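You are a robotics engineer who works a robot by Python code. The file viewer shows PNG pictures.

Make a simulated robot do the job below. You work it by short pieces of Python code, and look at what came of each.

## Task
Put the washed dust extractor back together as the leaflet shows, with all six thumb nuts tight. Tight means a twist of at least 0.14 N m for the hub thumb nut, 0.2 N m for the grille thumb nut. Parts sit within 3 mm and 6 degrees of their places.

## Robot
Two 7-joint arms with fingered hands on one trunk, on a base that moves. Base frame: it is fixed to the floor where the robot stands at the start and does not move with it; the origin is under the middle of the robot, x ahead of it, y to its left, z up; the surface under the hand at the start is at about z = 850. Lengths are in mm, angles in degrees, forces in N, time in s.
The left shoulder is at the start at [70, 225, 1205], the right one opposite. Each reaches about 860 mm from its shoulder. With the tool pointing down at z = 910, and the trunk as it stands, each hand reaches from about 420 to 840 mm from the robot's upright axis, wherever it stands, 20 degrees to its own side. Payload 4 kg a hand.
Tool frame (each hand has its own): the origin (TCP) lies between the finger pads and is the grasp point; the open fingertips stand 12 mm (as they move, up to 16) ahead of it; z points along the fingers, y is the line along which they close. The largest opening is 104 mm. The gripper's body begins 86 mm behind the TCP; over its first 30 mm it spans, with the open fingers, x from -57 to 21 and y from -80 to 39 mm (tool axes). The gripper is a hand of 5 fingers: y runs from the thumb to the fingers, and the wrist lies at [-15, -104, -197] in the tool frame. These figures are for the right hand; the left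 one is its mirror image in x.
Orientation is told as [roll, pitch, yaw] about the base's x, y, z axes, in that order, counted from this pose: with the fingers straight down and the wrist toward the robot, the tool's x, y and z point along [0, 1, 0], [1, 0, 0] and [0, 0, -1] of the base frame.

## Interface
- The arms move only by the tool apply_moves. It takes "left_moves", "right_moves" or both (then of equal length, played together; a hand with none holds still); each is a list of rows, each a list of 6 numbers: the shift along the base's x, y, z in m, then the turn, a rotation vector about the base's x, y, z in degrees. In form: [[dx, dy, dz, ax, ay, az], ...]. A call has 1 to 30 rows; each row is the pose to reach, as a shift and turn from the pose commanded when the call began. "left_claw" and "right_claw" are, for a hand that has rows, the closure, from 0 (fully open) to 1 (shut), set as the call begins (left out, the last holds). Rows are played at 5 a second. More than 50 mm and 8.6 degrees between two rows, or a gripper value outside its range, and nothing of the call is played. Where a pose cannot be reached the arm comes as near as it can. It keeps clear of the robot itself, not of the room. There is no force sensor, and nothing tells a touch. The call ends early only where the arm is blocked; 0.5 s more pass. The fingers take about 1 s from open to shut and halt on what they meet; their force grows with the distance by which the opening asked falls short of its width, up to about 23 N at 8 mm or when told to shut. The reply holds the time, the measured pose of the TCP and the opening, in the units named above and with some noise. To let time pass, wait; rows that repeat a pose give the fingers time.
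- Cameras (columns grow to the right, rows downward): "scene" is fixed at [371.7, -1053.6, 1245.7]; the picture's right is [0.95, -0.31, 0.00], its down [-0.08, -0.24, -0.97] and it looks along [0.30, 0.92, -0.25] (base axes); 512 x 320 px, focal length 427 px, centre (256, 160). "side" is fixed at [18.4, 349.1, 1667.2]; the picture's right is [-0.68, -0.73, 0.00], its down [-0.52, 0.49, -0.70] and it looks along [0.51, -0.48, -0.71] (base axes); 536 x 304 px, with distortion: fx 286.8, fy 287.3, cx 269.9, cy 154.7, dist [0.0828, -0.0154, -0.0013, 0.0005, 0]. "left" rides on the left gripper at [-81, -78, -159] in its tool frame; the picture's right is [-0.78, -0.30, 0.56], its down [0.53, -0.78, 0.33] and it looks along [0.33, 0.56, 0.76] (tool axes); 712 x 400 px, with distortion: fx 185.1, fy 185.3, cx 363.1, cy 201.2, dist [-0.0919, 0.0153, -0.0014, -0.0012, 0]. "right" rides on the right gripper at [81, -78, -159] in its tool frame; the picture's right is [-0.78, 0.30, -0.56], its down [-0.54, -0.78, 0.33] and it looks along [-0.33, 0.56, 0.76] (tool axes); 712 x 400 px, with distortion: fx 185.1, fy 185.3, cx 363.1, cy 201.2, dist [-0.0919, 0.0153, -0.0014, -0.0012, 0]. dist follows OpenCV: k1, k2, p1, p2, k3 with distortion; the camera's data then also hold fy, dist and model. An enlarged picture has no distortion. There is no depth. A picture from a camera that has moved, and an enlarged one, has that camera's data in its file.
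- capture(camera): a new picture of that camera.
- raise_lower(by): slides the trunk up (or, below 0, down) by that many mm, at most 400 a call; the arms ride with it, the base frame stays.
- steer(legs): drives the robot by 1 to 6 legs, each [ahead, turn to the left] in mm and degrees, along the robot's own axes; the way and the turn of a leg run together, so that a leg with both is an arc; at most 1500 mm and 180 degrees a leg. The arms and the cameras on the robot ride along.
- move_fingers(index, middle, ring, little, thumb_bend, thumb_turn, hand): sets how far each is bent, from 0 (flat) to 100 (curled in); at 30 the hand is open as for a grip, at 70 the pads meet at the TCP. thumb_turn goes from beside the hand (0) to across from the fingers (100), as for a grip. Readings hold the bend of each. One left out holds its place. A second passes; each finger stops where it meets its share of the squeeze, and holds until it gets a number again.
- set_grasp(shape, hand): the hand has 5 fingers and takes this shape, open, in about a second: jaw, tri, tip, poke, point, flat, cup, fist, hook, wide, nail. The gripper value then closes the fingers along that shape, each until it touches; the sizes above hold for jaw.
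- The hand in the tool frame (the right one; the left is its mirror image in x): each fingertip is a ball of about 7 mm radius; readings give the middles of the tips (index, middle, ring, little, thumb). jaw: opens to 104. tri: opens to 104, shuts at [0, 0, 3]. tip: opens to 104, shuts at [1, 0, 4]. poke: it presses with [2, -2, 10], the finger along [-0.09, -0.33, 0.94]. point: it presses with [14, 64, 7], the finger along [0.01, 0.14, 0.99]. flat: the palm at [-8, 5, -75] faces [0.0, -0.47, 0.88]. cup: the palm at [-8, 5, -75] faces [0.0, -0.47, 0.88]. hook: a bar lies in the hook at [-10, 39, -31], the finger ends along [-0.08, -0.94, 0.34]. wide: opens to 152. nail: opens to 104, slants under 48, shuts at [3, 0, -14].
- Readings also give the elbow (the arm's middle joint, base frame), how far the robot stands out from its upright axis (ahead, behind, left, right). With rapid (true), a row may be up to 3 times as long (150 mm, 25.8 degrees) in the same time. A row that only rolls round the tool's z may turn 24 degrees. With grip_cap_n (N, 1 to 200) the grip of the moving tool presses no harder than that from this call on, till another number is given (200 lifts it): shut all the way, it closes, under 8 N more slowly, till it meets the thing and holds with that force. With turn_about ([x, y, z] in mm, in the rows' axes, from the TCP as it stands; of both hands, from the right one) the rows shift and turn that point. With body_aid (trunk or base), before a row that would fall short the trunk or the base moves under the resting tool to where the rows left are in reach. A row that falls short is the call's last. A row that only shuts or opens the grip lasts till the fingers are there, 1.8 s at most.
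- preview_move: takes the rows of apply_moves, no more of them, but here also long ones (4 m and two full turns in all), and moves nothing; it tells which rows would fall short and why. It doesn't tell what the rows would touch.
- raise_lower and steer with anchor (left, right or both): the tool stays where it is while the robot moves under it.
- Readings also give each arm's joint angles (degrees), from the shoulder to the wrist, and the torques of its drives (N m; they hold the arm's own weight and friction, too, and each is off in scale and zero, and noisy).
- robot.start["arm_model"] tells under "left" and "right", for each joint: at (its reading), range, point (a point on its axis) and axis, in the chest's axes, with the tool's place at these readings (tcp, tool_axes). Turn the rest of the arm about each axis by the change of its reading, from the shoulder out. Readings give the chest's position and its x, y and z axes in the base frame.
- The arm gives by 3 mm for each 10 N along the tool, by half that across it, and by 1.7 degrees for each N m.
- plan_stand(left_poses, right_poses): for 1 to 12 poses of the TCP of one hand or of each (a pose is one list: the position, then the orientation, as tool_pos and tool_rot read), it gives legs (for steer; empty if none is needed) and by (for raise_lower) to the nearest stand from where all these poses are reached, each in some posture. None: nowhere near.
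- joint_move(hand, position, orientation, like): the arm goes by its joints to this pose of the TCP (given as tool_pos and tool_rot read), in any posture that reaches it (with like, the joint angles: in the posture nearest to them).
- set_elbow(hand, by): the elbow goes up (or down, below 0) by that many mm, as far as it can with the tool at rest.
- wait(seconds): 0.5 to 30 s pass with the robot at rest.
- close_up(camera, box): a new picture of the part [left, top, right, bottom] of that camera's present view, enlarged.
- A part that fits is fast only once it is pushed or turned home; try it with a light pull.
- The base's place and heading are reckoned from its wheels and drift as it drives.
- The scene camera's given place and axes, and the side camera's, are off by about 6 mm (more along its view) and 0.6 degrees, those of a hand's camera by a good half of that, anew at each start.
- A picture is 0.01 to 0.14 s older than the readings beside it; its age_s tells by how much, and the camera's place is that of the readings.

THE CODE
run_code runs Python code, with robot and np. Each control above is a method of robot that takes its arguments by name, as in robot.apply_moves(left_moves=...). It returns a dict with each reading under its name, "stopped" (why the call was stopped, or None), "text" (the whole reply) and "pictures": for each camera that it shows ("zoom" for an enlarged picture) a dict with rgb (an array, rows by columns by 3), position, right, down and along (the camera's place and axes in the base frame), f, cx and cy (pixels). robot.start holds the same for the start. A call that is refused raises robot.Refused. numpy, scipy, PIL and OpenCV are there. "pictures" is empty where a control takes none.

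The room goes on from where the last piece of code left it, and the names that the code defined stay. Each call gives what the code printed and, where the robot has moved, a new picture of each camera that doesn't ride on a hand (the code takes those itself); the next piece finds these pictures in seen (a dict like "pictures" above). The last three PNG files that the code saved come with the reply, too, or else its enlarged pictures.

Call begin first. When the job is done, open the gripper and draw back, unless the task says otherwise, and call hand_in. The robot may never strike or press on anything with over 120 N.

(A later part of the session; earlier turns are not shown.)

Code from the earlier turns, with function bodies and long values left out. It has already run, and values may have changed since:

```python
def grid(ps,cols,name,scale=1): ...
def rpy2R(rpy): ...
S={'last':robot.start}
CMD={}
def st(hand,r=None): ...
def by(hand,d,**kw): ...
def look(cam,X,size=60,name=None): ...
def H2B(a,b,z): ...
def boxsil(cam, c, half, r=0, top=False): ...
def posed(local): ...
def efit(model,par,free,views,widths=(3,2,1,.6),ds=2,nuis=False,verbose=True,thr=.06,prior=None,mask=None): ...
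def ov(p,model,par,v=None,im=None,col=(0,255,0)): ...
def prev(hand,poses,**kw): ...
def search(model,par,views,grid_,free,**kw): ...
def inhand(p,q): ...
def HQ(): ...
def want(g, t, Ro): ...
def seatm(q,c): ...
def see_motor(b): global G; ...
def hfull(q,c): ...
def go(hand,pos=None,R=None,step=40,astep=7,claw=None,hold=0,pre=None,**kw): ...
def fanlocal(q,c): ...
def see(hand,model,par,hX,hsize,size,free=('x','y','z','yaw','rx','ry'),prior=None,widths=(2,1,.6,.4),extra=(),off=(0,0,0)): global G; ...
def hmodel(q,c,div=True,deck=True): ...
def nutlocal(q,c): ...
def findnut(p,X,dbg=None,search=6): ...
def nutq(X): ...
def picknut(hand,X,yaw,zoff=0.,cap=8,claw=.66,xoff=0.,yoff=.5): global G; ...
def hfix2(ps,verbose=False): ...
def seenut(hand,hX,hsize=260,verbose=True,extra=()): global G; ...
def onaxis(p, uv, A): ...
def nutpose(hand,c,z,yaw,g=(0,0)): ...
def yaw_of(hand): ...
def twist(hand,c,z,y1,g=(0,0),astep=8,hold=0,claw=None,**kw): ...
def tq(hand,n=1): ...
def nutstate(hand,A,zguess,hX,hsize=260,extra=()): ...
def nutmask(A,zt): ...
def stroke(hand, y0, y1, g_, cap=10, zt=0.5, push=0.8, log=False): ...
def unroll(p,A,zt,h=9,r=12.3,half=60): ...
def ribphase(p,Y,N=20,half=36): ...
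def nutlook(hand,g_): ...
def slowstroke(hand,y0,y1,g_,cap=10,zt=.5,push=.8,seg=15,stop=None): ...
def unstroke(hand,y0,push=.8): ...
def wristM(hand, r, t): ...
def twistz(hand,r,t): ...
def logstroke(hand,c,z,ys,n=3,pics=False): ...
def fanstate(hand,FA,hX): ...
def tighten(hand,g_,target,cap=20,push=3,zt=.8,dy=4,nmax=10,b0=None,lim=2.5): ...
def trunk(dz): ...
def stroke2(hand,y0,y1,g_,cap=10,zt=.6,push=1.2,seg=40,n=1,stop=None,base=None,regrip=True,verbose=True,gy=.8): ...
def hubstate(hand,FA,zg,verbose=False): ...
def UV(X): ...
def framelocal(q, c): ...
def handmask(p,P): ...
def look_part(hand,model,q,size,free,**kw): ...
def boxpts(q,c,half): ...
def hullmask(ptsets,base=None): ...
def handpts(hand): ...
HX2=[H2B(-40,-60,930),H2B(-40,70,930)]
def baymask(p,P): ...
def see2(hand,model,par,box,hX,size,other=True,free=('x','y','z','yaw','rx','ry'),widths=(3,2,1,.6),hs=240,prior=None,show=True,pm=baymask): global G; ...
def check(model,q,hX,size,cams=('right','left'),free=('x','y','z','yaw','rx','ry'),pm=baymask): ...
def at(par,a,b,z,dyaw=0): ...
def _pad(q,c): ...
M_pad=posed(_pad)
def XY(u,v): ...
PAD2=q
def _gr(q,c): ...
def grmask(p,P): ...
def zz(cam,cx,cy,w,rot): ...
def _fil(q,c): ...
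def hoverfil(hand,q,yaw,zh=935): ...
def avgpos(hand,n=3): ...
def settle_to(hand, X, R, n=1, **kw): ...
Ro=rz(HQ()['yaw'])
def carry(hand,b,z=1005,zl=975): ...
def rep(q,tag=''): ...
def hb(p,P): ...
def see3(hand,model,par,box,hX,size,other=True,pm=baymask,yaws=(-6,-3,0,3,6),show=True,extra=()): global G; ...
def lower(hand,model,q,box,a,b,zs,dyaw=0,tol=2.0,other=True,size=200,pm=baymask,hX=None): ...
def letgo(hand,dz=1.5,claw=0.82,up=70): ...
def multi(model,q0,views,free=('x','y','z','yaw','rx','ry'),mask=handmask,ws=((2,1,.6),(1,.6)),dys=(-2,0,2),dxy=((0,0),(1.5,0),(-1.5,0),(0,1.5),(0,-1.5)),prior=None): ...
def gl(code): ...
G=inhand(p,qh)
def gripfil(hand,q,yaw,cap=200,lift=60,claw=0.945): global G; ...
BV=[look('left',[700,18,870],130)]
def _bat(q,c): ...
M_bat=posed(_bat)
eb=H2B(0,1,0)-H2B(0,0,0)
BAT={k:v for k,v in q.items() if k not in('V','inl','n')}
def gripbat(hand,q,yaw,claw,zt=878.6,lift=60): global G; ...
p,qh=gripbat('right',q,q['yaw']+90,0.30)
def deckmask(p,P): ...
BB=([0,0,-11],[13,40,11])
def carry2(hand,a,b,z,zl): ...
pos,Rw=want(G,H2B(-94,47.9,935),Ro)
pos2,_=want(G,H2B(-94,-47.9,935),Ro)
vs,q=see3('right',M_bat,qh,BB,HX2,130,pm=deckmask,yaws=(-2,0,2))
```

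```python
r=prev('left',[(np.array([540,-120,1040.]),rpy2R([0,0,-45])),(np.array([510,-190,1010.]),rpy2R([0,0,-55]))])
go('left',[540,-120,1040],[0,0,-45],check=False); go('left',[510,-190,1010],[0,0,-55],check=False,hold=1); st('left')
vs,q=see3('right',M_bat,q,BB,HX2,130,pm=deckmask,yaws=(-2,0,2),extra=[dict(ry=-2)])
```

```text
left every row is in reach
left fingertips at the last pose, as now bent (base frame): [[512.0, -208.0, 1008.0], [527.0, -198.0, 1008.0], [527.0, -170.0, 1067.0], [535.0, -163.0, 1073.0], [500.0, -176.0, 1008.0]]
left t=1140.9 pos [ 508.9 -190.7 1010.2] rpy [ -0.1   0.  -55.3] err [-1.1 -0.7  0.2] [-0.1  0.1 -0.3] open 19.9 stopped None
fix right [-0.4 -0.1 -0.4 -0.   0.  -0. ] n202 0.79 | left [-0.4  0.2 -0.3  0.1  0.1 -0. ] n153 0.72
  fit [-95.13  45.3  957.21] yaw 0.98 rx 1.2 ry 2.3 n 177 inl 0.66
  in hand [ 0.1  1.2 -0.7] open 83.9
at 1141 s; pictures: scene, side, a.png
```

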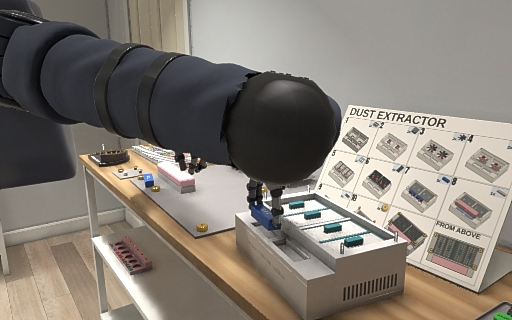

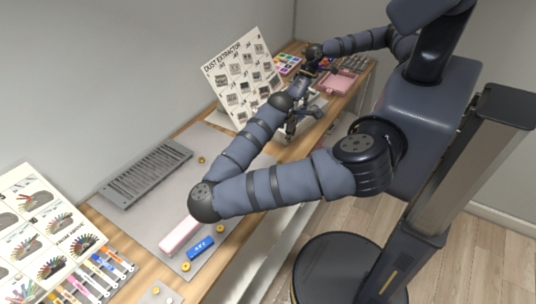

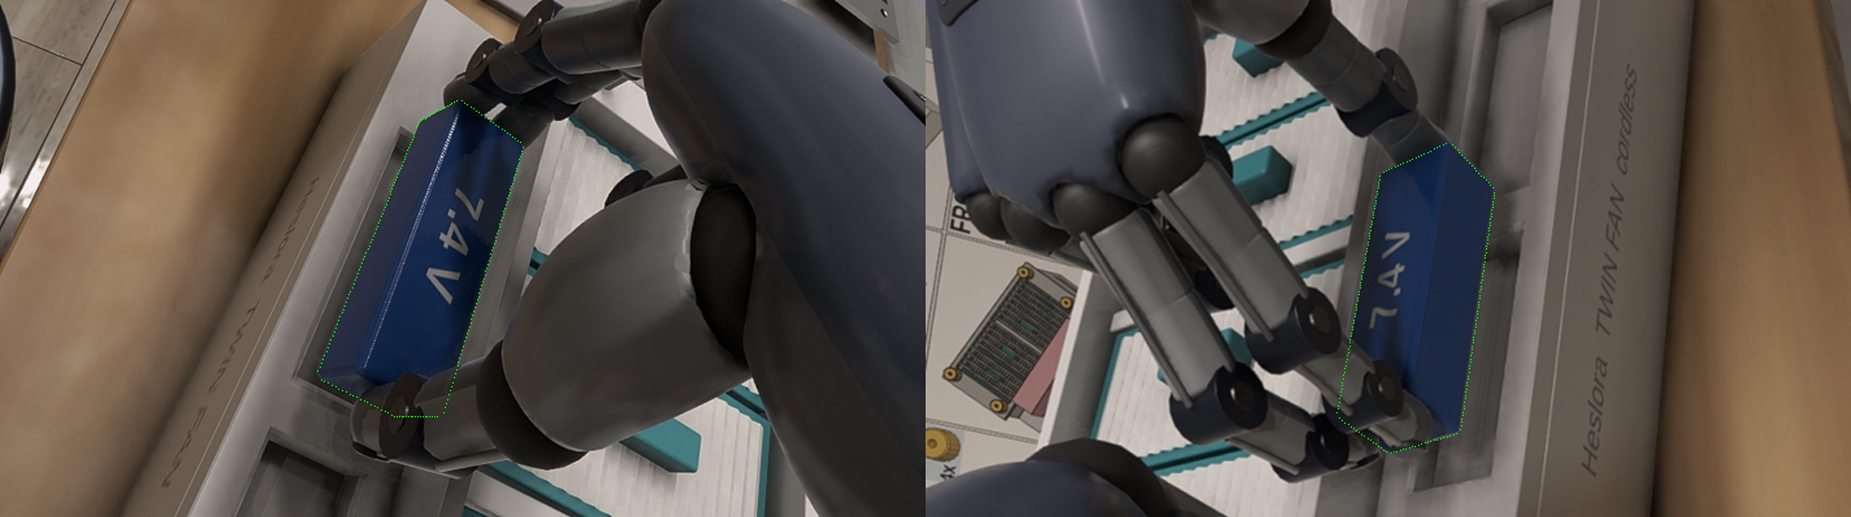

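```python
HX3=[H2B(-85,-80,925),H2B(-85,85,925)]
ok,q=lower('right',M_bat,q,BB,-94.0,47.9,[947,944.5],size=130,pm=deckmask,hX=HX3)
```

```text
right t=1142.3 pos [ 622.7 -355.8  947.1] rpy [-0.1  0.1 95.8] err [-0.5 -1.  -0.9] [ 0.1  0.2 -0. ] open 83.5 stopped None
fix right [ 0.3  0.1 -0.7 -0.  -0.1  0.1] n208 0.64 | left [-0.   0.1 -0.4  0.1  0.1  0. ] n131 0.73
  fit [-94.    47.39 946.83] yaw 0.31 rx 0.5 ry -0.8 n 177 inl 0.81
  in hand [ 0.2  0.6 -1. ] open 83.5
right t=1142.9 pos [ 623.1 -354.   945.1] rpy [ 0.7  0.7 95.2] err [ 0.   0.3 -0.6] [-0.   0.2 -0.3] open 83.5 stopped None
fix right [ 0.2 -0.9 -1.2 -0.2  0.   0. ] n199 0.74 | left [-0.2  0.2 -0.3  0.1  0.   0. ] n131 0.75
  fit [-93.75  48.91 944.54] yaw -0.58 rx -0.7 ry 0.1 n 175 inl 0.67
  in hand [ 0.4  0.6 -1.3] open 83.5
at 1143 s; pictures: scene, side, a.png
```

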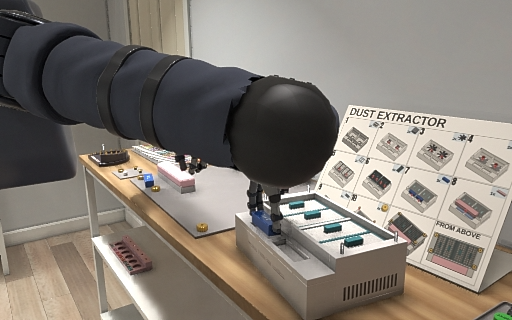

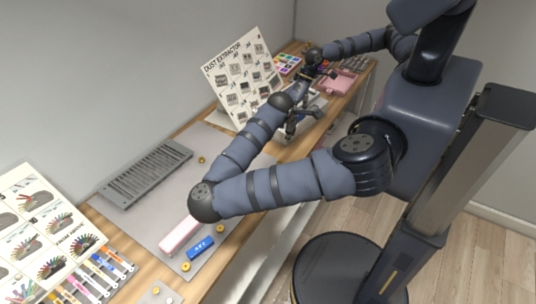

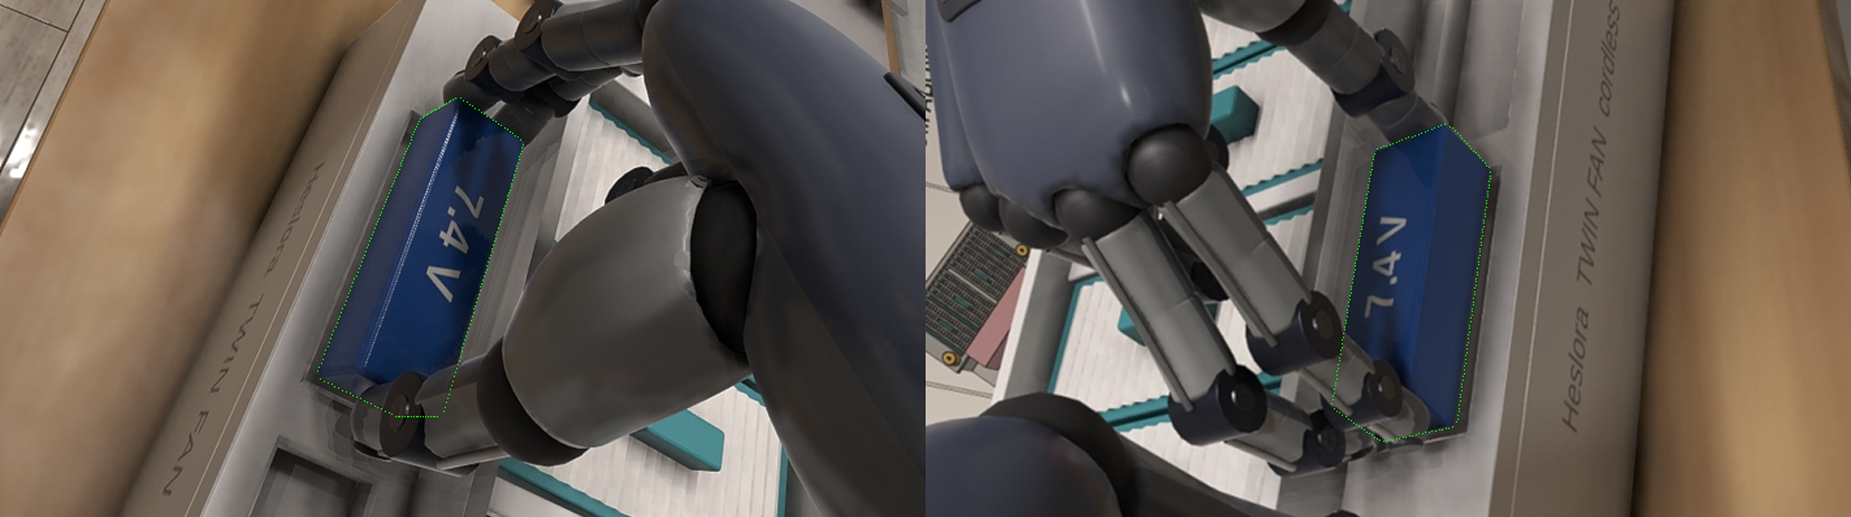

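```python
c1=CMD['right'][0]+eb*(-0.6); R1=[0.4,0.4,95.8]
for dz in (2.5,5,7):
    go('right',c1-[0,0,dz],R1,step=2,hold=1,check=False); st('right')
vs,q=see3('right',M_bat,q,BB,HX3,130,pm=deckmask,yaws=(-1,0,1))
```

```text
right t=1143.7 pos [ 622.2 -356.7  942.3] rpy [ 0.5  0.2 95.8] err [-0.9 -1.8 -0.9] [ 0.2  0.1 -0. ] open 83.5 stopped None
right t=1144.4 pos [ 622.4 -356.   939.9] rpy [ 0.5  0.2 95.8] err [-0.7 -1.1 -0.8] [ 0.2  0.1 -0. ] open 83.6 stopped None
right t=1145.1 pos [ 623.7 -355.7  938.4] rpy [ 0.6  0.2 95.9] err [ 0.6 -0.8 -0.3] [0.2 0.2 0.1] open 83.6 stopped None
fix right [-0.1 -0.1 -1.  -0.1 -0.   0. ] n192 0.70 | left [-0.1  0.1 -0.3  0.1  0.   0. ] n128 0.75
  fit [-93.78  46.61 937.46] yaw 1.86 rx 1.6 ry 1.7 n 98 inl 0.76
  in hand [-0.2 -0.3 -1.3] open 83.6
at 1145 s; pictures: scene, side, a.png
```

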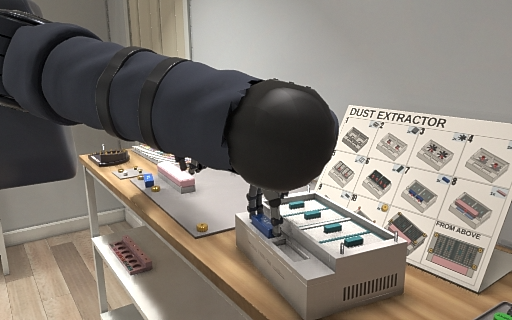

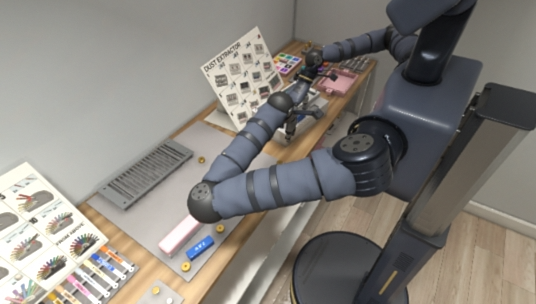

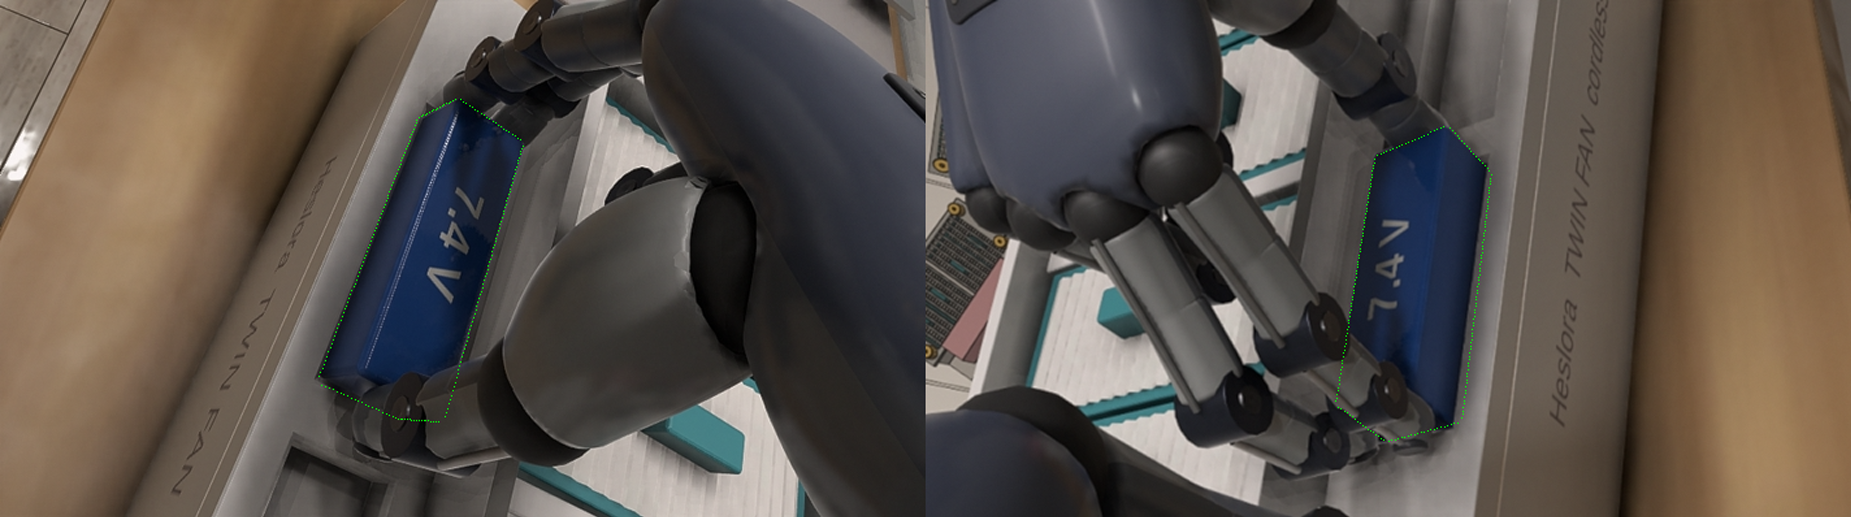

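```python
letgo('right',dz=2.2,claw=0.16,up=70)
def _batT(q,c): return boxsil(c,[0,0,-q['h']/2],[q['la'],q['lb'],q['h']/2],q['r'],top=True)
M_batT=posed(_batT)
r=check(M_bat,at(dict(BAT,h=11),-94,47.9,932.5),HX3,130,pm=lambda p,P: np.ones(len(P),bool),free=('x','y','z','yaw','rx','h'))
print(r[1] if isinstance(r,tuple) else r)
```

```text
right t=1145.6 pos [ 623.4 -356.7  937.1] rpy [ 0.4  0.3 95.8] err [ 0.3 -1.8  0.6] [ 0.1  0.  -0. ] open 83.6 stopped None
right t=1146.8 pos [ 622.1 -355.2  936.4] rpy [ 0.4  0.3 95.8] err [-1.  -0.3 -0.1] [ 0.1  0.  -0. ] open 87.5 stopped None
[-93.85  48.65 932.84] yaw -0.04 rx -0.2 ry 0.0 n 177 inl 0.87
{'x': np.float64(622.9272664088047), 'y': np.float64(-354.96726420232045), 'z': np.float64(932.8446082882863), 'yaw': np.float64(5.682989454416984), 'la': 12.85, 'lb': 39.9, 'h': np.float64(14.737226195781515), 'r': 1.5, 'rx': np.float64(-0.16649195754452026), 'ry': 0, 'V': array([[0., 0., 0., 0., 0., 0.],
       [0., 0., 0., 0., 0., 0.]]), 'inl': 0.8700564971751412, 'n': 177}
at 1149 s; pictures: scene, side, a.png
```

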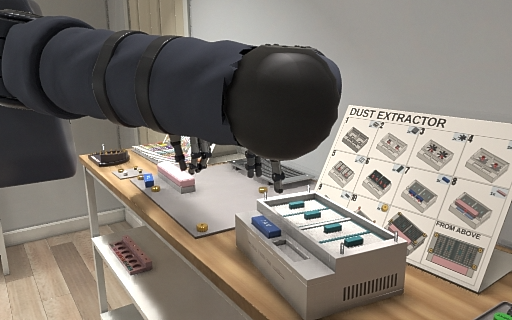

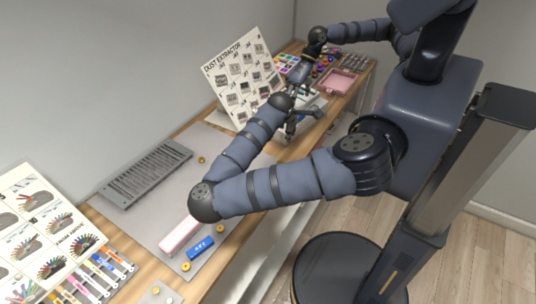

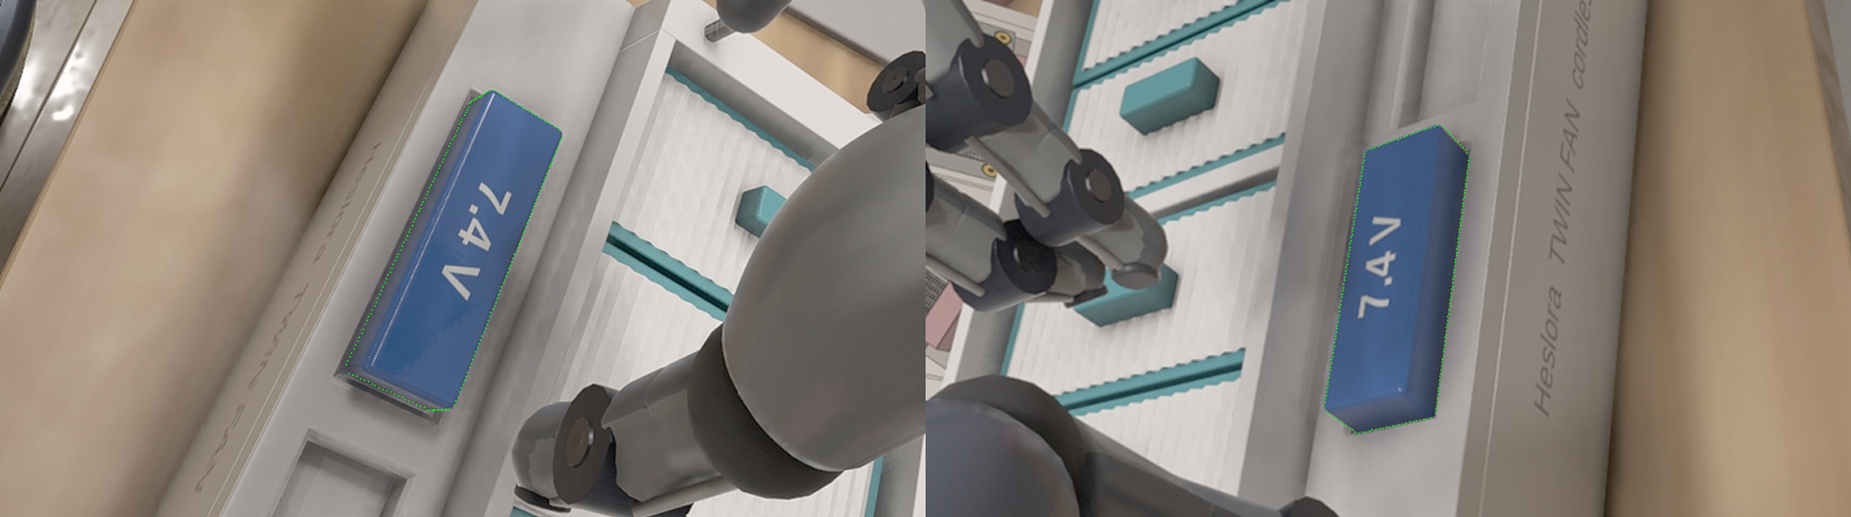

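```python
go('right',[640,-450,1060],[0,0,70],check=False); go('right',[700,-560,1080],[0,0,40],check=False)
go('left',[540,-100,1050],[0,0,-40],check=False); go('left',[526,206,1000],[0,0,12.5],claw=0.3,check=False)
for (u_,v_,y_) in [(690,-170,13),(690,-170,25),(620,-170,25),(690,-120,13)]:
    X=XY(u_,v_); print(u_,v_,y_,X)
    r=prev('right',[(np.array([*X,1000.]),rpy2R([0,0,y_])),(np.array([*X,890.]),rpy2R([0,0,y_]))])
    r=prev('left',[(np.array([*X,1000.]),rpy2R([0,0,y_])),(np.array([*X,886.]),rpy2R([0,0,y_]))])
X=H2B(-94,0,960)
r=prev('right',[(X+[0,0,50],rpy2R([0,0,5.7])),(X,rpy2R([0,0,5.7]))])
r=prev('left',[(X+[0,0,50],rpy2R([0,0,5.7])),(X,rpy2R([0,0,5.7]))])
```

```text
690 -170 13 [710.586 -10.398]
right every row is in reach
right fingertips at the last pose, as now bent (base frame): [[758.0, 8.0, 885.0], [762.0, -9.0, 885.0], [709.0, -38.0, 944.0], [711.0, -49.0, 951.0], [661.0, -23.0, 886.0]]
left every row is in reach
left fingertips at the last pose, as now bent (base frame): [[755.0, -9.0, 883.0], [751.0, 7.0, 884.0], [698.0, 12.0, 943.0], [695.0, 23.0, 949.0], [668.0, -20.0, 884.0]]
690 -170 25 [710.586 -10.398]
right every row is in reach
right fingertips at the last pose, as now bent (base frame): [[753.0, 17.0, 885.0], [760.0, 2.0, 885.0], [715.0, -37.0, 944.0], [718.0, -48.0, 951.0], [664.0, -33.0, 886.0]]
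left every row is in reach
left fingertips at the last pose, as now bent (base frame): [[754.0, 0.0, 883.0], [746.0, 15.0, 884.0], [694.0, 9.0, 943.0], [688.0, 19.0, 949.0], [671.0, -29.0, 884.0]]
620 -170 25 [642.378 -26.148]
right every row is in reach
right fingertips at the last pose, as now bent (base frame): [[685.0, 2.0, 885.0], [692.0, -14.0, 885.0], [647.0, -53.0, 944.0], [650.0, -63.0, 951.0], [596.0, -49.0, 886.0]]
left every row is in reach
left fingertips at the last pose, as now bent (base frame): [[685.0, -16.0, 883.0], [678.0, -1.0, 884.0], [626.0, -6.0, 943.0], [620.0, 3.0, 949.0], [603.0, -45.0, 884.0]]
690 -120 13 [699.336  38.322]
right every row is in reach
right fingertips at the last pose, as now bent (base frame): [[747.0, 56.0, 885.0], [751.0, 40.0, 885.0], [698.0, 11.0, 944.0], [699.0, 0.0, 951.0], [649.0, 26.0, 886.0]]
left every row is in reach
left fingertips at the last pose, as now bent (base frame): [[743.0, 39.0, 883.0], [740.0, 56.0, 884.0], [687.0, 61.0, 943.0], [684.0, 72.0, 949.0], [657.0, 29.0, 884.0]]
right every row is in reach
right fingertips at the last pose, as now bent (base frame): [[677.0, -391.0, 955.0], [679.0, -408.0, 955.0], [623.0, -430.0, 1014.0], [623.0, -441.0, 1021.0], [577.0, -410.0, 956.0]]
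left every row is in reach
left fingertips at the last pose, as now bent (base frame): [[671.0, -408.0, 957.0], [670.0, -391.0, 958.0], [618.0, -379.0, 1017.0], [616.0, -368.0, 1023.0], [584.0, -408.0, 958.0]]
at 1156 s; pictures: scene, side
```

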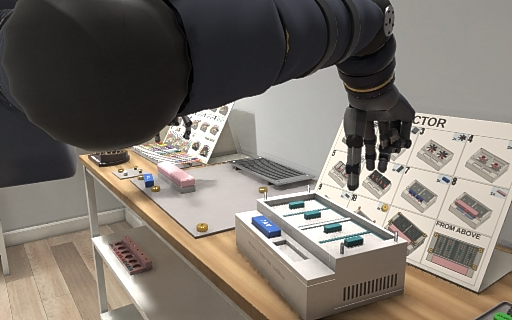

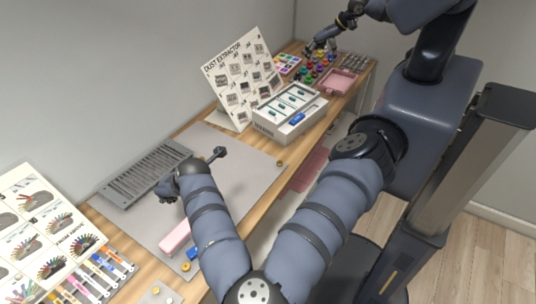

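```python
go('left',[526,206,960],[0,0,12.5],claw=0.36,check=False,hold=2); st('left')
p=look('left',[526,206,890],260)
q=multi(M_pad,PAD2,[p],free=('x','y','yaw'),dys=(0,))
grid([ov(p,M_pad,q)],1,'a.png',1)
assert np.hypot(q['x']-526,q['y']-206)<4
X=np.array([q['x'],q['y'],888.]); Rc=[0,0,q['yaw']]
go('left',X+[0,0,28],Rc,step=15,check=False); go('left',X-[0,0,1.5],Rc,step=10,hold=1,check=False); st('left')
go('left',CMD['left'][0],Rc,claw=1.0,hold=4,grip_cap_n=12,check=False); st('left')
by('left',[0,0,20],step=8,check=False); by('left',[0,0,30],step=15,check=False); st('left')
t=XY(668,-165)
go('left',[*t,936.5],[0,0,13],step=20,hold=1,check=False); st('left')
p=look('left',[*t,880],330)
grid([p,look('side',[*t,880],300)],2,'b.png',1.2)
```

```text
left t=1156.6 pos [526.6 205.4 961.5] rpy [-0.1  0.1 12.2] err [ 0.6 -0.6  1.5] [-0.1  0.1 -0.3] open 65.7 stopped None
{'x': 527.06, 'y': 205.94, 'yaw': 12.31} 59 0.83
left t=1158.7 pos [527.  207.3 887. ] rpy [-0.1  0.1 12.2] err [-0.1  1.4  0.5] [-0.1  0.1 -0.1] open 65.7 stopped None
left t=1160.9 pos [527.1 207.  887.2] rpy [-0.1  0.  12.2] err [0.  1.1 0.7] [-0.1 -0.  -0.1] open 39.0 stopped None
left t=1162.7 pos [527.3 205.9 936.9] rpy [-0.1  0.  12.2] err [ 0.2 -0.   0.4] [-0.1 -0.  -0.1] open 39.2 stopped None
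left t=1166.2 pos [688.7 -11.2 937. ] rpy [-0.1  0.1 12.8] err [ 0.7 -0.7  0.5] [-0.1  0.1 -0.2] open 39.0 stopped None
at 1166 s; pictures: scene, side, a.png, b.png
```

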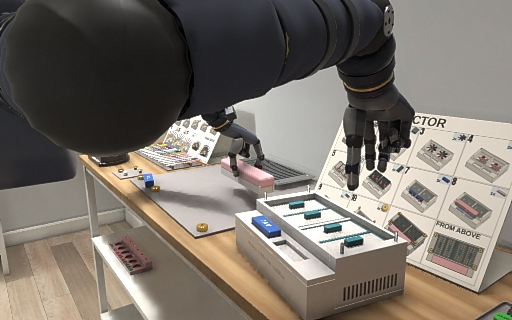

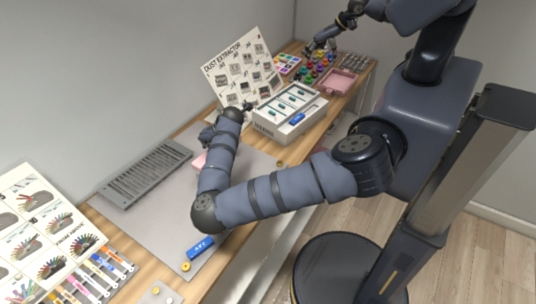

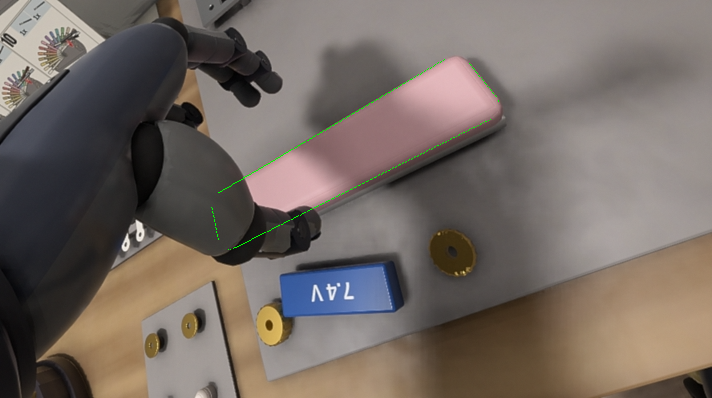

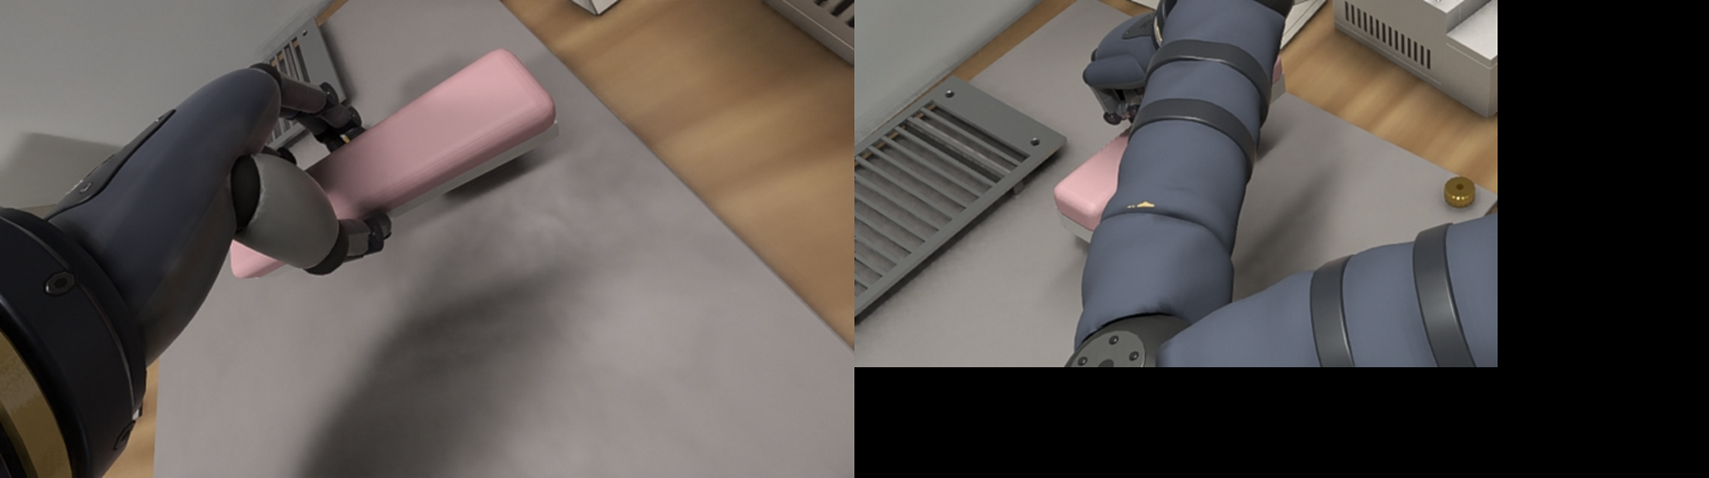

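```python
go('left',[*t,896],[0,0,13],step=12,check=False); go('left',[*t,886.0],[0,0,13],step=4,hold=1,check=False); st('left')
go('left',CMD['left'][0],[0,0,13],claw=0.46,hold=4,check=False); st('left')
by('left',[0,0,35],step=12,check=False); by('left',[0,0,50],check=False,hold=1)
p=look('left',[*t,890],280)
PAD3=multi(M_pad,dict(PAD2,x=t[0],y=t[1],yaw=13),[p],free=('x','y','yaw'),dys=(0,))
for (u_,v_) in [(560,-170),(560,-220)]:
    X=XY(u_,v_)
    r=prev('left',[(np.array([*X,960.]),rpy2R([0,0,40])),(np.array([*X,878.]),rpy2R([0,0,75]))])
    r=prev('right',[(np.array([*X,1000.]),rpy2R([0,0,10])),(np.array([*X,878.]),rpy2R([0,0,-15]))])
go('left',[500,200,975],[0,0,5],check=False); go('left',[452,232,940],[0,0,0],claw=0.6,check=False,hold=2); st('left')
p=look('left',[450,235,870],160)
q=search(M_bat,dict(BAT,x=450,y=235,yaw=0),[p],[dict(x=dx,y=dy,yaw=dw) for dx in(-5,0,5) for dy in (-6,0,6) for dw in (-4,0,4)],['x','y','yaw'],widths=(3,2,1,.6),mask=handmask)
grid([ov(p,M_bat,q)],1,'a.png',1.4)
```

```text
left t=1168.2 pos [687.5 -10.3 887.2] rpy [-0.2  0.  12.7] err [-0.5  0.2  1.2] [-0.2 -0.  -0.3] open 39.0 stopped None
left t=1170.2 pos [688.6 -10.5 887.4] rpy [-0.1  0.1 12.8] err [ 0.6 -0.   1.4] [-0.1  0.1 -0.2] open 57.0 stopped None
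{'x': 686.22, 'y': -11.05, 'yaw': 12.5} 61 0.85
left every row is in reach
left fingertips at the last pose, as now bent (base frame): [[602.0, -7.0, 875.0], [585.0, -3.0, 875.0], [558.0, -40.0, 934.0], [547.0, -38.0, 941.0], [575.0, -74.0, 876.0]]
right every row is in reach
right fingertips at the last pose, as now bent (base frame): [[635.0, -46.0, 873.0], [631.0, -63.0, 873.0], [570.0, -63.0, 932.0], [567.0, -74.0, 939.0], [535.0, -28.0, 874.0]]
left every row is in reach
left fingertips at the last pose, as now bent (base frame): [[613.0, -56.0, 875.0], [596.0, -52.0, 875.0], [569.0, -89.0, 934.0], [558.0, -87.0, 941.0], [586.0, -123.0, 876.0]]
right every row is in reach
right fingertips at the last pose, as now bent (base frame): [[646.0, -95.0, 873.0], [642.0, -111.0, 873.0], [582.0, -112.0, 932.0], [578.0, -122.0, 939.0], [546.0, -76.0, 874.0]]
left t=1175.5 pos [450.3 233.1 940.3] rpy [ 0.1 -0.2  0.1] err [-1.7  1.1  0.3] [ 0.1 -0.2  0.1] open 40.0 stopped None
{'x': 448.69, 'y': 229.52, 'yaw': -0.56} 83 0.77
at 1175 s; pictures: scene, side, a.png
```

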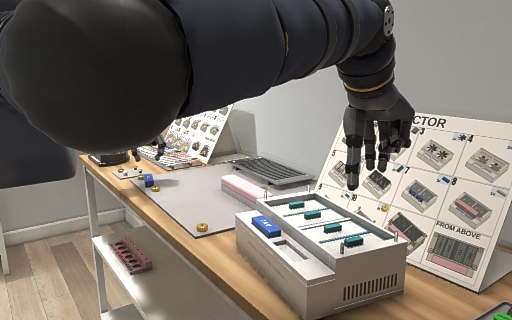

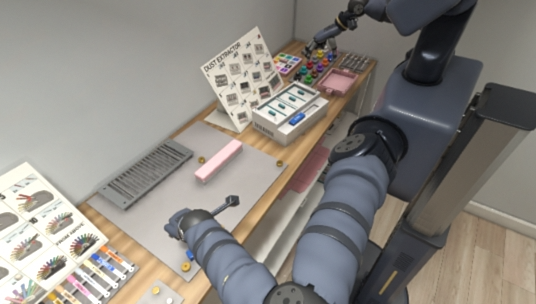

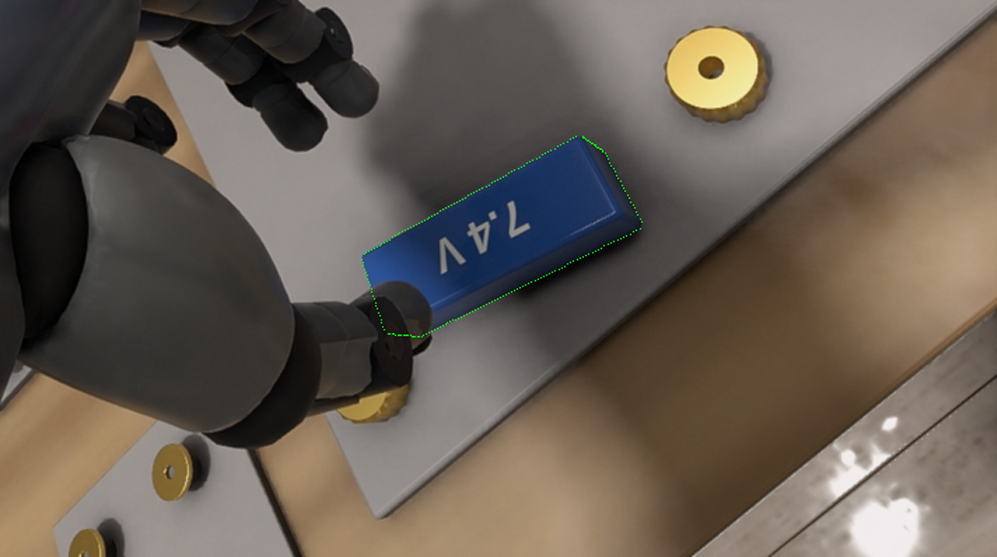

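```python
p,qh=gripbat('left',q,q['yaw'],0.81,zt=876)
grid([ov(p,M_bat,qh)],1,'b.png',1)
tb=XY(550,-200)
go('left',[520,90,960],[0,0,25],step=25,astep=6,check=False); print(S['last']['left_elbow'])
go('left',[*tb,950],[0,0,55],step=25,astep=6,check=False); print(S['last']['left_elbow'])
go('left',[*tb,920],[0,0,75],step=15,astep=5,hold=1,check=False); st('left'); print(S['last']['left_elbow'],S['last']['left_joint angles'])
p=look('left',[*tb,900],260)
grid([p,look('side',[*tb,900],400)],2,'a.png',1.2)
```

```text
left t=1178.7 pos [449.5 228.8 876.8] rpy [ 0.  -0.1 -0.9] err [0.5 0.5 1.4] [-0.  -0.1 -0.3] open 41.0 stopped None
left t=1180.6 pos [449.4 228.8 877. ] rpy [ 0.  -0.1 -0.9] err [0.4 0.5 1.6] [-0.  -0.1 -0.3] open 21.0 stopped None
[[-9.2, 17.5, 4.0], [8.7, 17.1, 4.9], [25.2, -6.2, -64.9], [36.0, -6.6, -68.7], [-0.3, -19.1, 3.1]]
left t=1183.0 pos [449.3 228.2 936.7] rpy [ 0.  -0.1 -0.9] err [ 0.3 -0.1  1.3] [-0.  -0.1 -0.3] open 21.2 stopped None
{'x': 449.11, 'y': 230.19, 'z': 938.08, 'yaw': -1.13, 'rx': 0.51, 'ry': 1.12} 61 0.89
[ 1.8  0.  -1.2]
[200.0, 273.3, 1192.1]
[430.4, 150.2, 1151.7]
left t=1188.8 pos [581.2 -70.9 922.5] rpy [ 0.  -0.2 74.9] err [0.3 0.2 2.5] [ 0.2 -0.1 -0.1] open 21.3 stopped None
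[451.4, 126.9, 1161.8] [76.5, 23.7, -97.2, 111.9, 55.5, -115.7, 148.9]
at 1189 s; pictures: scene, side, b.png, a.png
```

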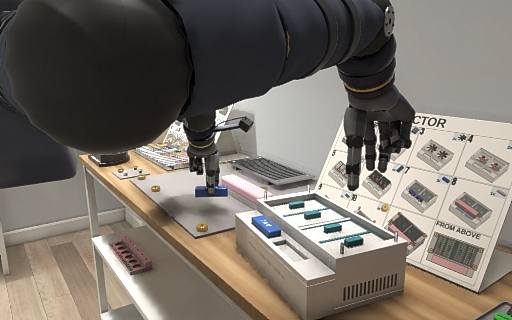

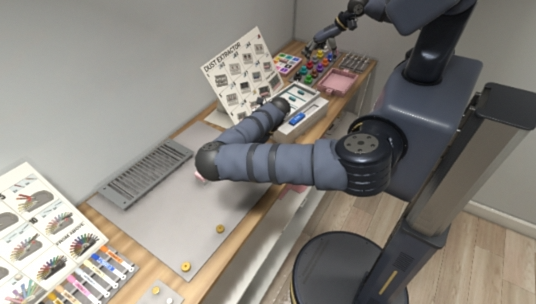

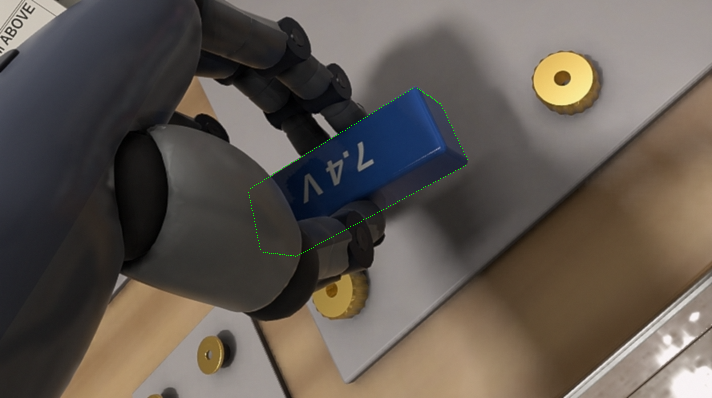

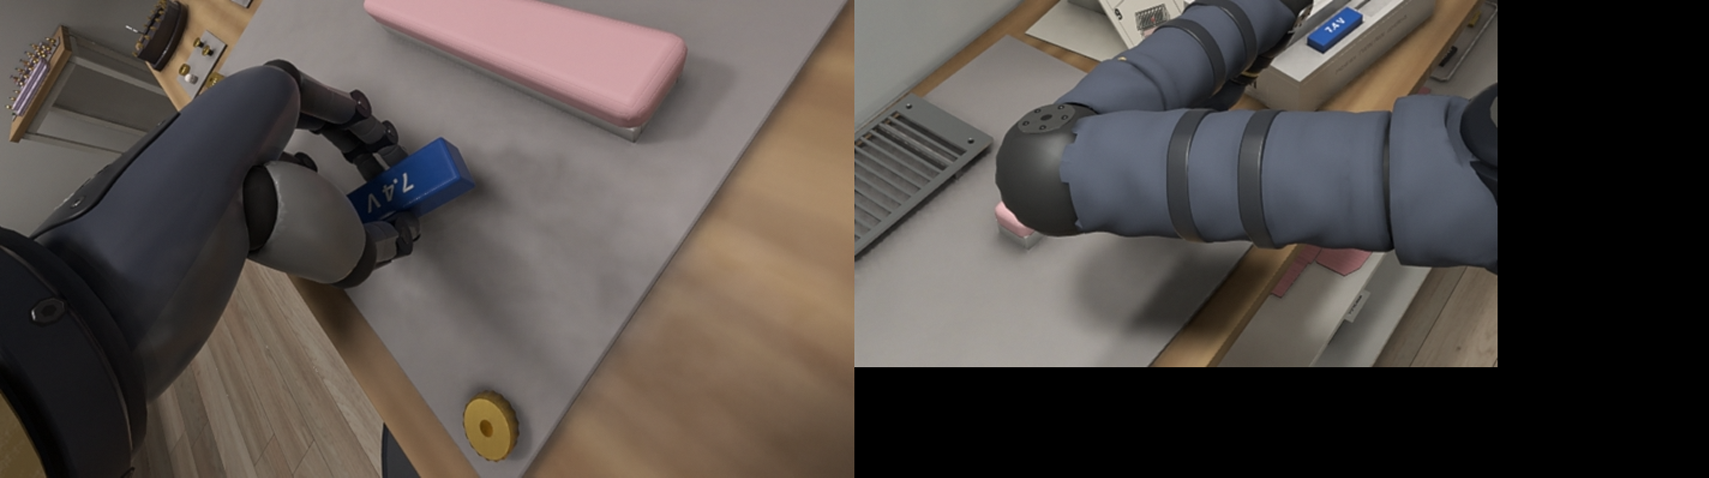

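```python
go('left',[*tb,886],[0,0,75],step=12,check=False); go('left',[*tb,875.5],[0,0,75],step=3,hold=1,check=False); st('left')
go('left',CMD['left'][0],[0,0,75],claw=0.62,hold=4,check=False); st('left')
by('left',[0,0,25],step=10,check=False); by('left',[0,0,45],check=False,hold=1)
p=look('left',[*tb,870],150)
qb=search(M_bat,dict(BAT,x=tb[0],y=tb[1],yaw=75),[p],[dict(x=dx,y=dy) for dx in(-2,0,2) for dy in (-2,0,2)],['x','y','yaw'],widths=(2,1,.6),mask=handmask)
go('left',[540,100,1020],[0,0,30],check=False); go('left',[600,380,1080],[0,0,10],check=False)
yb=qb['yaw']-90
r=prev('right',[(np.array([600,-400,1060.]),rpy2R([0,0,20])),(np.array([qb['x'],qb['y'],1010.]),rpy2R([0,0,yb])),(np.array([qb['x'],qb['y'],878.]),rpy2R([0,0,yb]))])
go('right',[600,-400,1060],[0,0,20],claw=0.1,check=False); go('right',[qb['x'],qb['y'],1010],[0,0,yb],check=False); print(S['last']['right_elbow'])
go('right',[qb['x'],qb['y'],925],[0,0,yb],check=False,hold=2); st('right'); print(S['last']['right_elbow'])
p=look('right',[qb['x'],qb['y'],870],150)
q=multi(M_bat,qb,[p],free=('x','y','yaw'),dys=(0,))
grid([ov(p,M_bat,q),look('scene',[q['x'],q['y'],950],400)],2,'a.png',1.2)
```

```text
left t=1192.1 pos [582.4 -72.1 877.5] rpy [-0.  -0.1 74.7] err [ 1.5 -1.   2. ] [ 0.1 -0.  -0.3] open 21.7 stopped None
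left t=1194.1 pos [582.5 -72.1 877.4] rpy [-0.  -0.1 74.7] err [ 1.6 -1.   1.9] [ 0.1 -0.  -0.3] open 39.5 stopped None
{'x': 579.55, 'y': -71.67, 'yaw': 74.5} 81 0.96
right right hand would fall short: row 1, 2 (row 1: joint 4 at its end (1 is at the shoulder); short by 18.0 mm and 2.0 degrees; another posture of the arm reaches the last pose; with body_aid the robot looks for a place from which the rows are in reach)
right fingertips at the last pose, as now bent (base frame): [[631.0, -79.0, 873.0], [626.0, -95.0, 873.0], [566.0, -95.0, 932.0], [562.0, -105.0, 939.0], [530.0, -59.0, 874.0]]
Traceback (most recent call last):
  File "code183", line 9, in <module>
    go('right',[600,-400,1060],[0,0,20],claw=0.1,check=False); go('right',[qb['x'],qb['y'],1010],[0,0,yb],check=False); print(S['last']['right_elbow'])
    ~~^^^^^^^^^^^^^^^^^^^^^^^^^^^^^^^^^^^^^^^^^^^^^^^^^^^^^^^
  File "code48", line 11, in go
    if 'every row is in reach' not in r['text']: raise RuntimeError('PREVIEW '+r['text'][:500])
                                                 ^^^^^^^^^^^^^^^^^^^^^^^^^^^^^^^^^^^^^^^^^^^^^^
RuntimeError: PREVIEW right hand would fall short: row 4 (row 4: joint 4 at its end (1 is at the shoulder); short by 18.0 mm and 2.0 degrees; the last pose is in reach with the trunk moved by -50.0 mm; with body_aid the robot looks for a place from which the rows are in reach)
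right fingertips at the last pose, as now bent (base frame): [[645.0, -376.0, 1055.0], [651.0, -392.0, 1055.0], [602.0, -427.0, 1114.0], [605.0, -438.0, 1121.0], [552.0, -419.0, 1056.0]]
at 1200 s; pictures: scene, side, 2059_zoom.png
```

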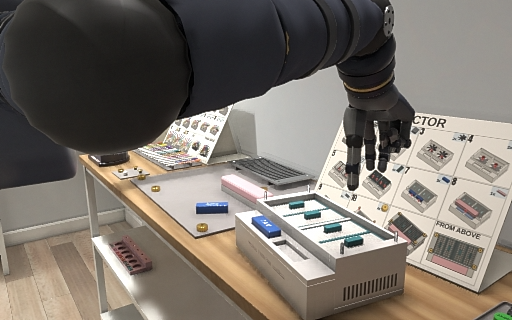

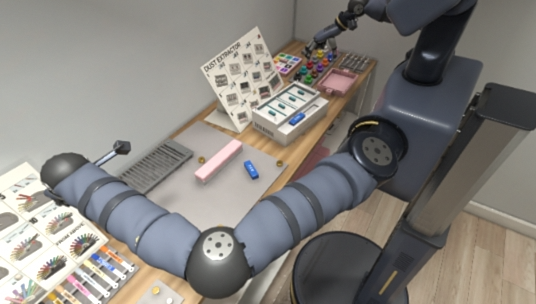

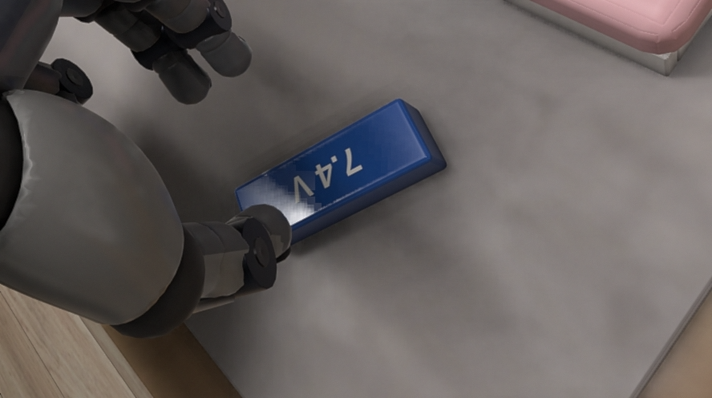

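```python
W=[(np.array([690,-400,1060.]),rpy2R([0,0,35])),(np.array([640,-180,1030.]),rpy2R([0,0,10])),(np.array([qb['x'],qb['y'],990.]),rpy2R([0,0,yb])),(np.array([qb['x'],qb['y'],878.]),rpy2R([0,0,yb]))]
r=prev('right',W)
assert 'every row' in r['text']
for X,R_ in W[:3]: go('right',X,R_,claw=0.1,check=False); print(S['last']['right_elbow'])
go('right',[qb['x'],qb['y'],925],[0,0,yb],check=False,hold=2); st('right'); print(S['last']['right_elbow'])
p=look('right',[qb['x'],qb['y'],870],150)
q=multi(M_bat,qb,[p],free=('x','y','yaw'),dys=(0,))
grid([ov(p,M_bat,q),look('scene',[q['x'],q['y'],950],400)],2,'a.png',1.2)
```

```text
right every row is in reach
right fingertips at the last pose, as now bent (base frame): [[631.0, -79.0, 873.0], [626.0, -95.0, 873.0], [566.0, -95.0, 932.0], [562.0, -105.0, 939.0], [530.0, -59.0, 874.0]]
[483.8, -747.6, 1212.2]
[609.9, -515.0, 1178.3]
[582.6, -347.8, 1206.9]
right t=1205.8 pos [577.5 -74.  923.5] rpy [  0.   -0.1 -15.5] err [-2.  -2.3 -1.5] [-0.  -0.1 -0. ] open 92.0 stopped None
[574.2, -354.2, 1155.8]
{'x': 580.29, 'y': -71.72, 'yaw': 74.42} 100 0.99
at 1206 s; pictures: scene, side, a.png
```

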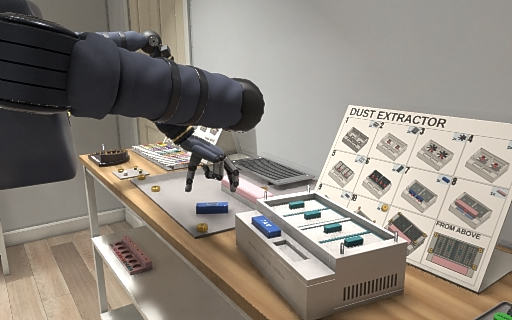

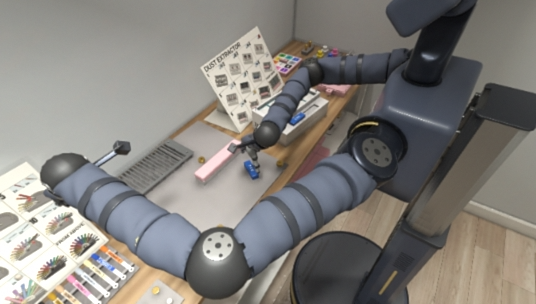

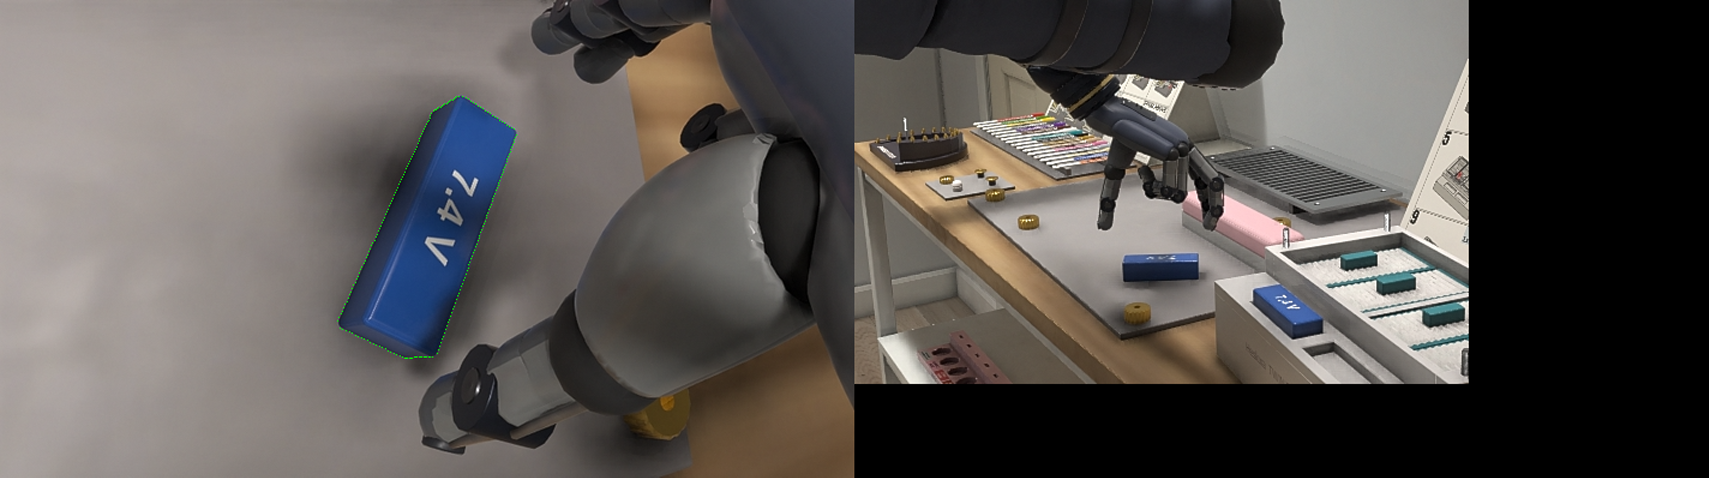

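```python
p,qh=gripbat('right',q,q['yaw']-90,0.30,zt=879.5)
grid([ov(p,M_bat,qh)],1,'b.png',1)
assert abs(G[0][2])<3.5
qh=dict(qh); 
# model frame: make it the same flip as for the first battery (model yaw = tool yaw - 90)
qh['yaw']-=180; qh['rx']=-qh['rx']; qh['ry']=-qh['ry']; G=inhand(p,qh); print(np.round(G[1],2))
by('right',[0,0,65],step=25,check=False)
go('right',[630,-160,1010],[0,0,45],step=25,astep=6,check=False)
go('right',[630,-300,1010],[0,0,90],step=25,astep=6,check=False)
carry2('right',-95,-49,1005,962)
go('left',[560,100,1060],[0,0,-20],check=False); go('left',[520,-150,1030],[0,0,-50],check=False); go('left',[510,-250,1010],[0,0,-55],check=False,hold=1); st('left')
vs,q=see3('right',M_bat,qh,BB,HX3,130,pm=deckmask,yaws=(-2,0,2))
```

```text
right t=1208.7 pos [582.7 -72.2 880.8] rpy [  0.    0.  -15.5] err [ 1.6 -1.6 -0.7] [0.  0.  0.1] open 92.0 stopped None
right t=1210.6 pos [582.2 -72.1 881.1] rpy [  0.    0.  -15.5] err [ 1.1 -1.5 -0.4] [0.  0.  0.1] open 76.9 stopped None
[[7.5, 45.2, 3.0], [-9.5, 44.6, 3.8], [-25.0, -5.4, -64.5], [-36.9, -5.2, -70.1], [-0.2, -45.1, 2.5]]
right t=1213.0 pos [581.5 -70.7 941.3] rpy [  0.1   0.  -15.5] err [ 0.4 -0.1 -0.2] [ 0.1 -0.   0.1] open 76.2 stopped None
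{'x': 581.46, 'y': -71.56, 'z': 939.35, 'yaw': 74.57, 'rx': -0.2, 'ry': 0.81} 83 0.95
[-0.7  0.6  1.1]
[[-1.    0.    0.01]
 [ 0.    1.   -0.  ]
 [-0.01 -0.   -1.  ]]
right t=1223.0 pos [ 631.3 -453.2  962.3] rpy [ 1.1 -0.1 95.5] err [ 0.5 -0.3 -0.8] [ 0.3  0.3 -0.1] open 77.5 stopped None
left t=1228.6 pos [ 510.3 -249.9 1012.9] rpy [  0.    0.  -55.2] err [0.3 0.1 2.9] [ 0.   0.  -0.2] open 39.5 stopped None
fix right [-0.6 -1.3 -0.1 -0.1  0.   0.1] n295 0.71 | left [-1.   0.2 -0.9 -0.   0.1  0.1] n283 0.54
  fit [-95.53 -51.36 959.22] yaw 0.49 rx 0.3 ry 1.2 n 176 inl 0.64
  in hand [-1.3  0.5  2. ] open 75.2
at 1229 s; pictures: scene, side, b.png, a.png
```

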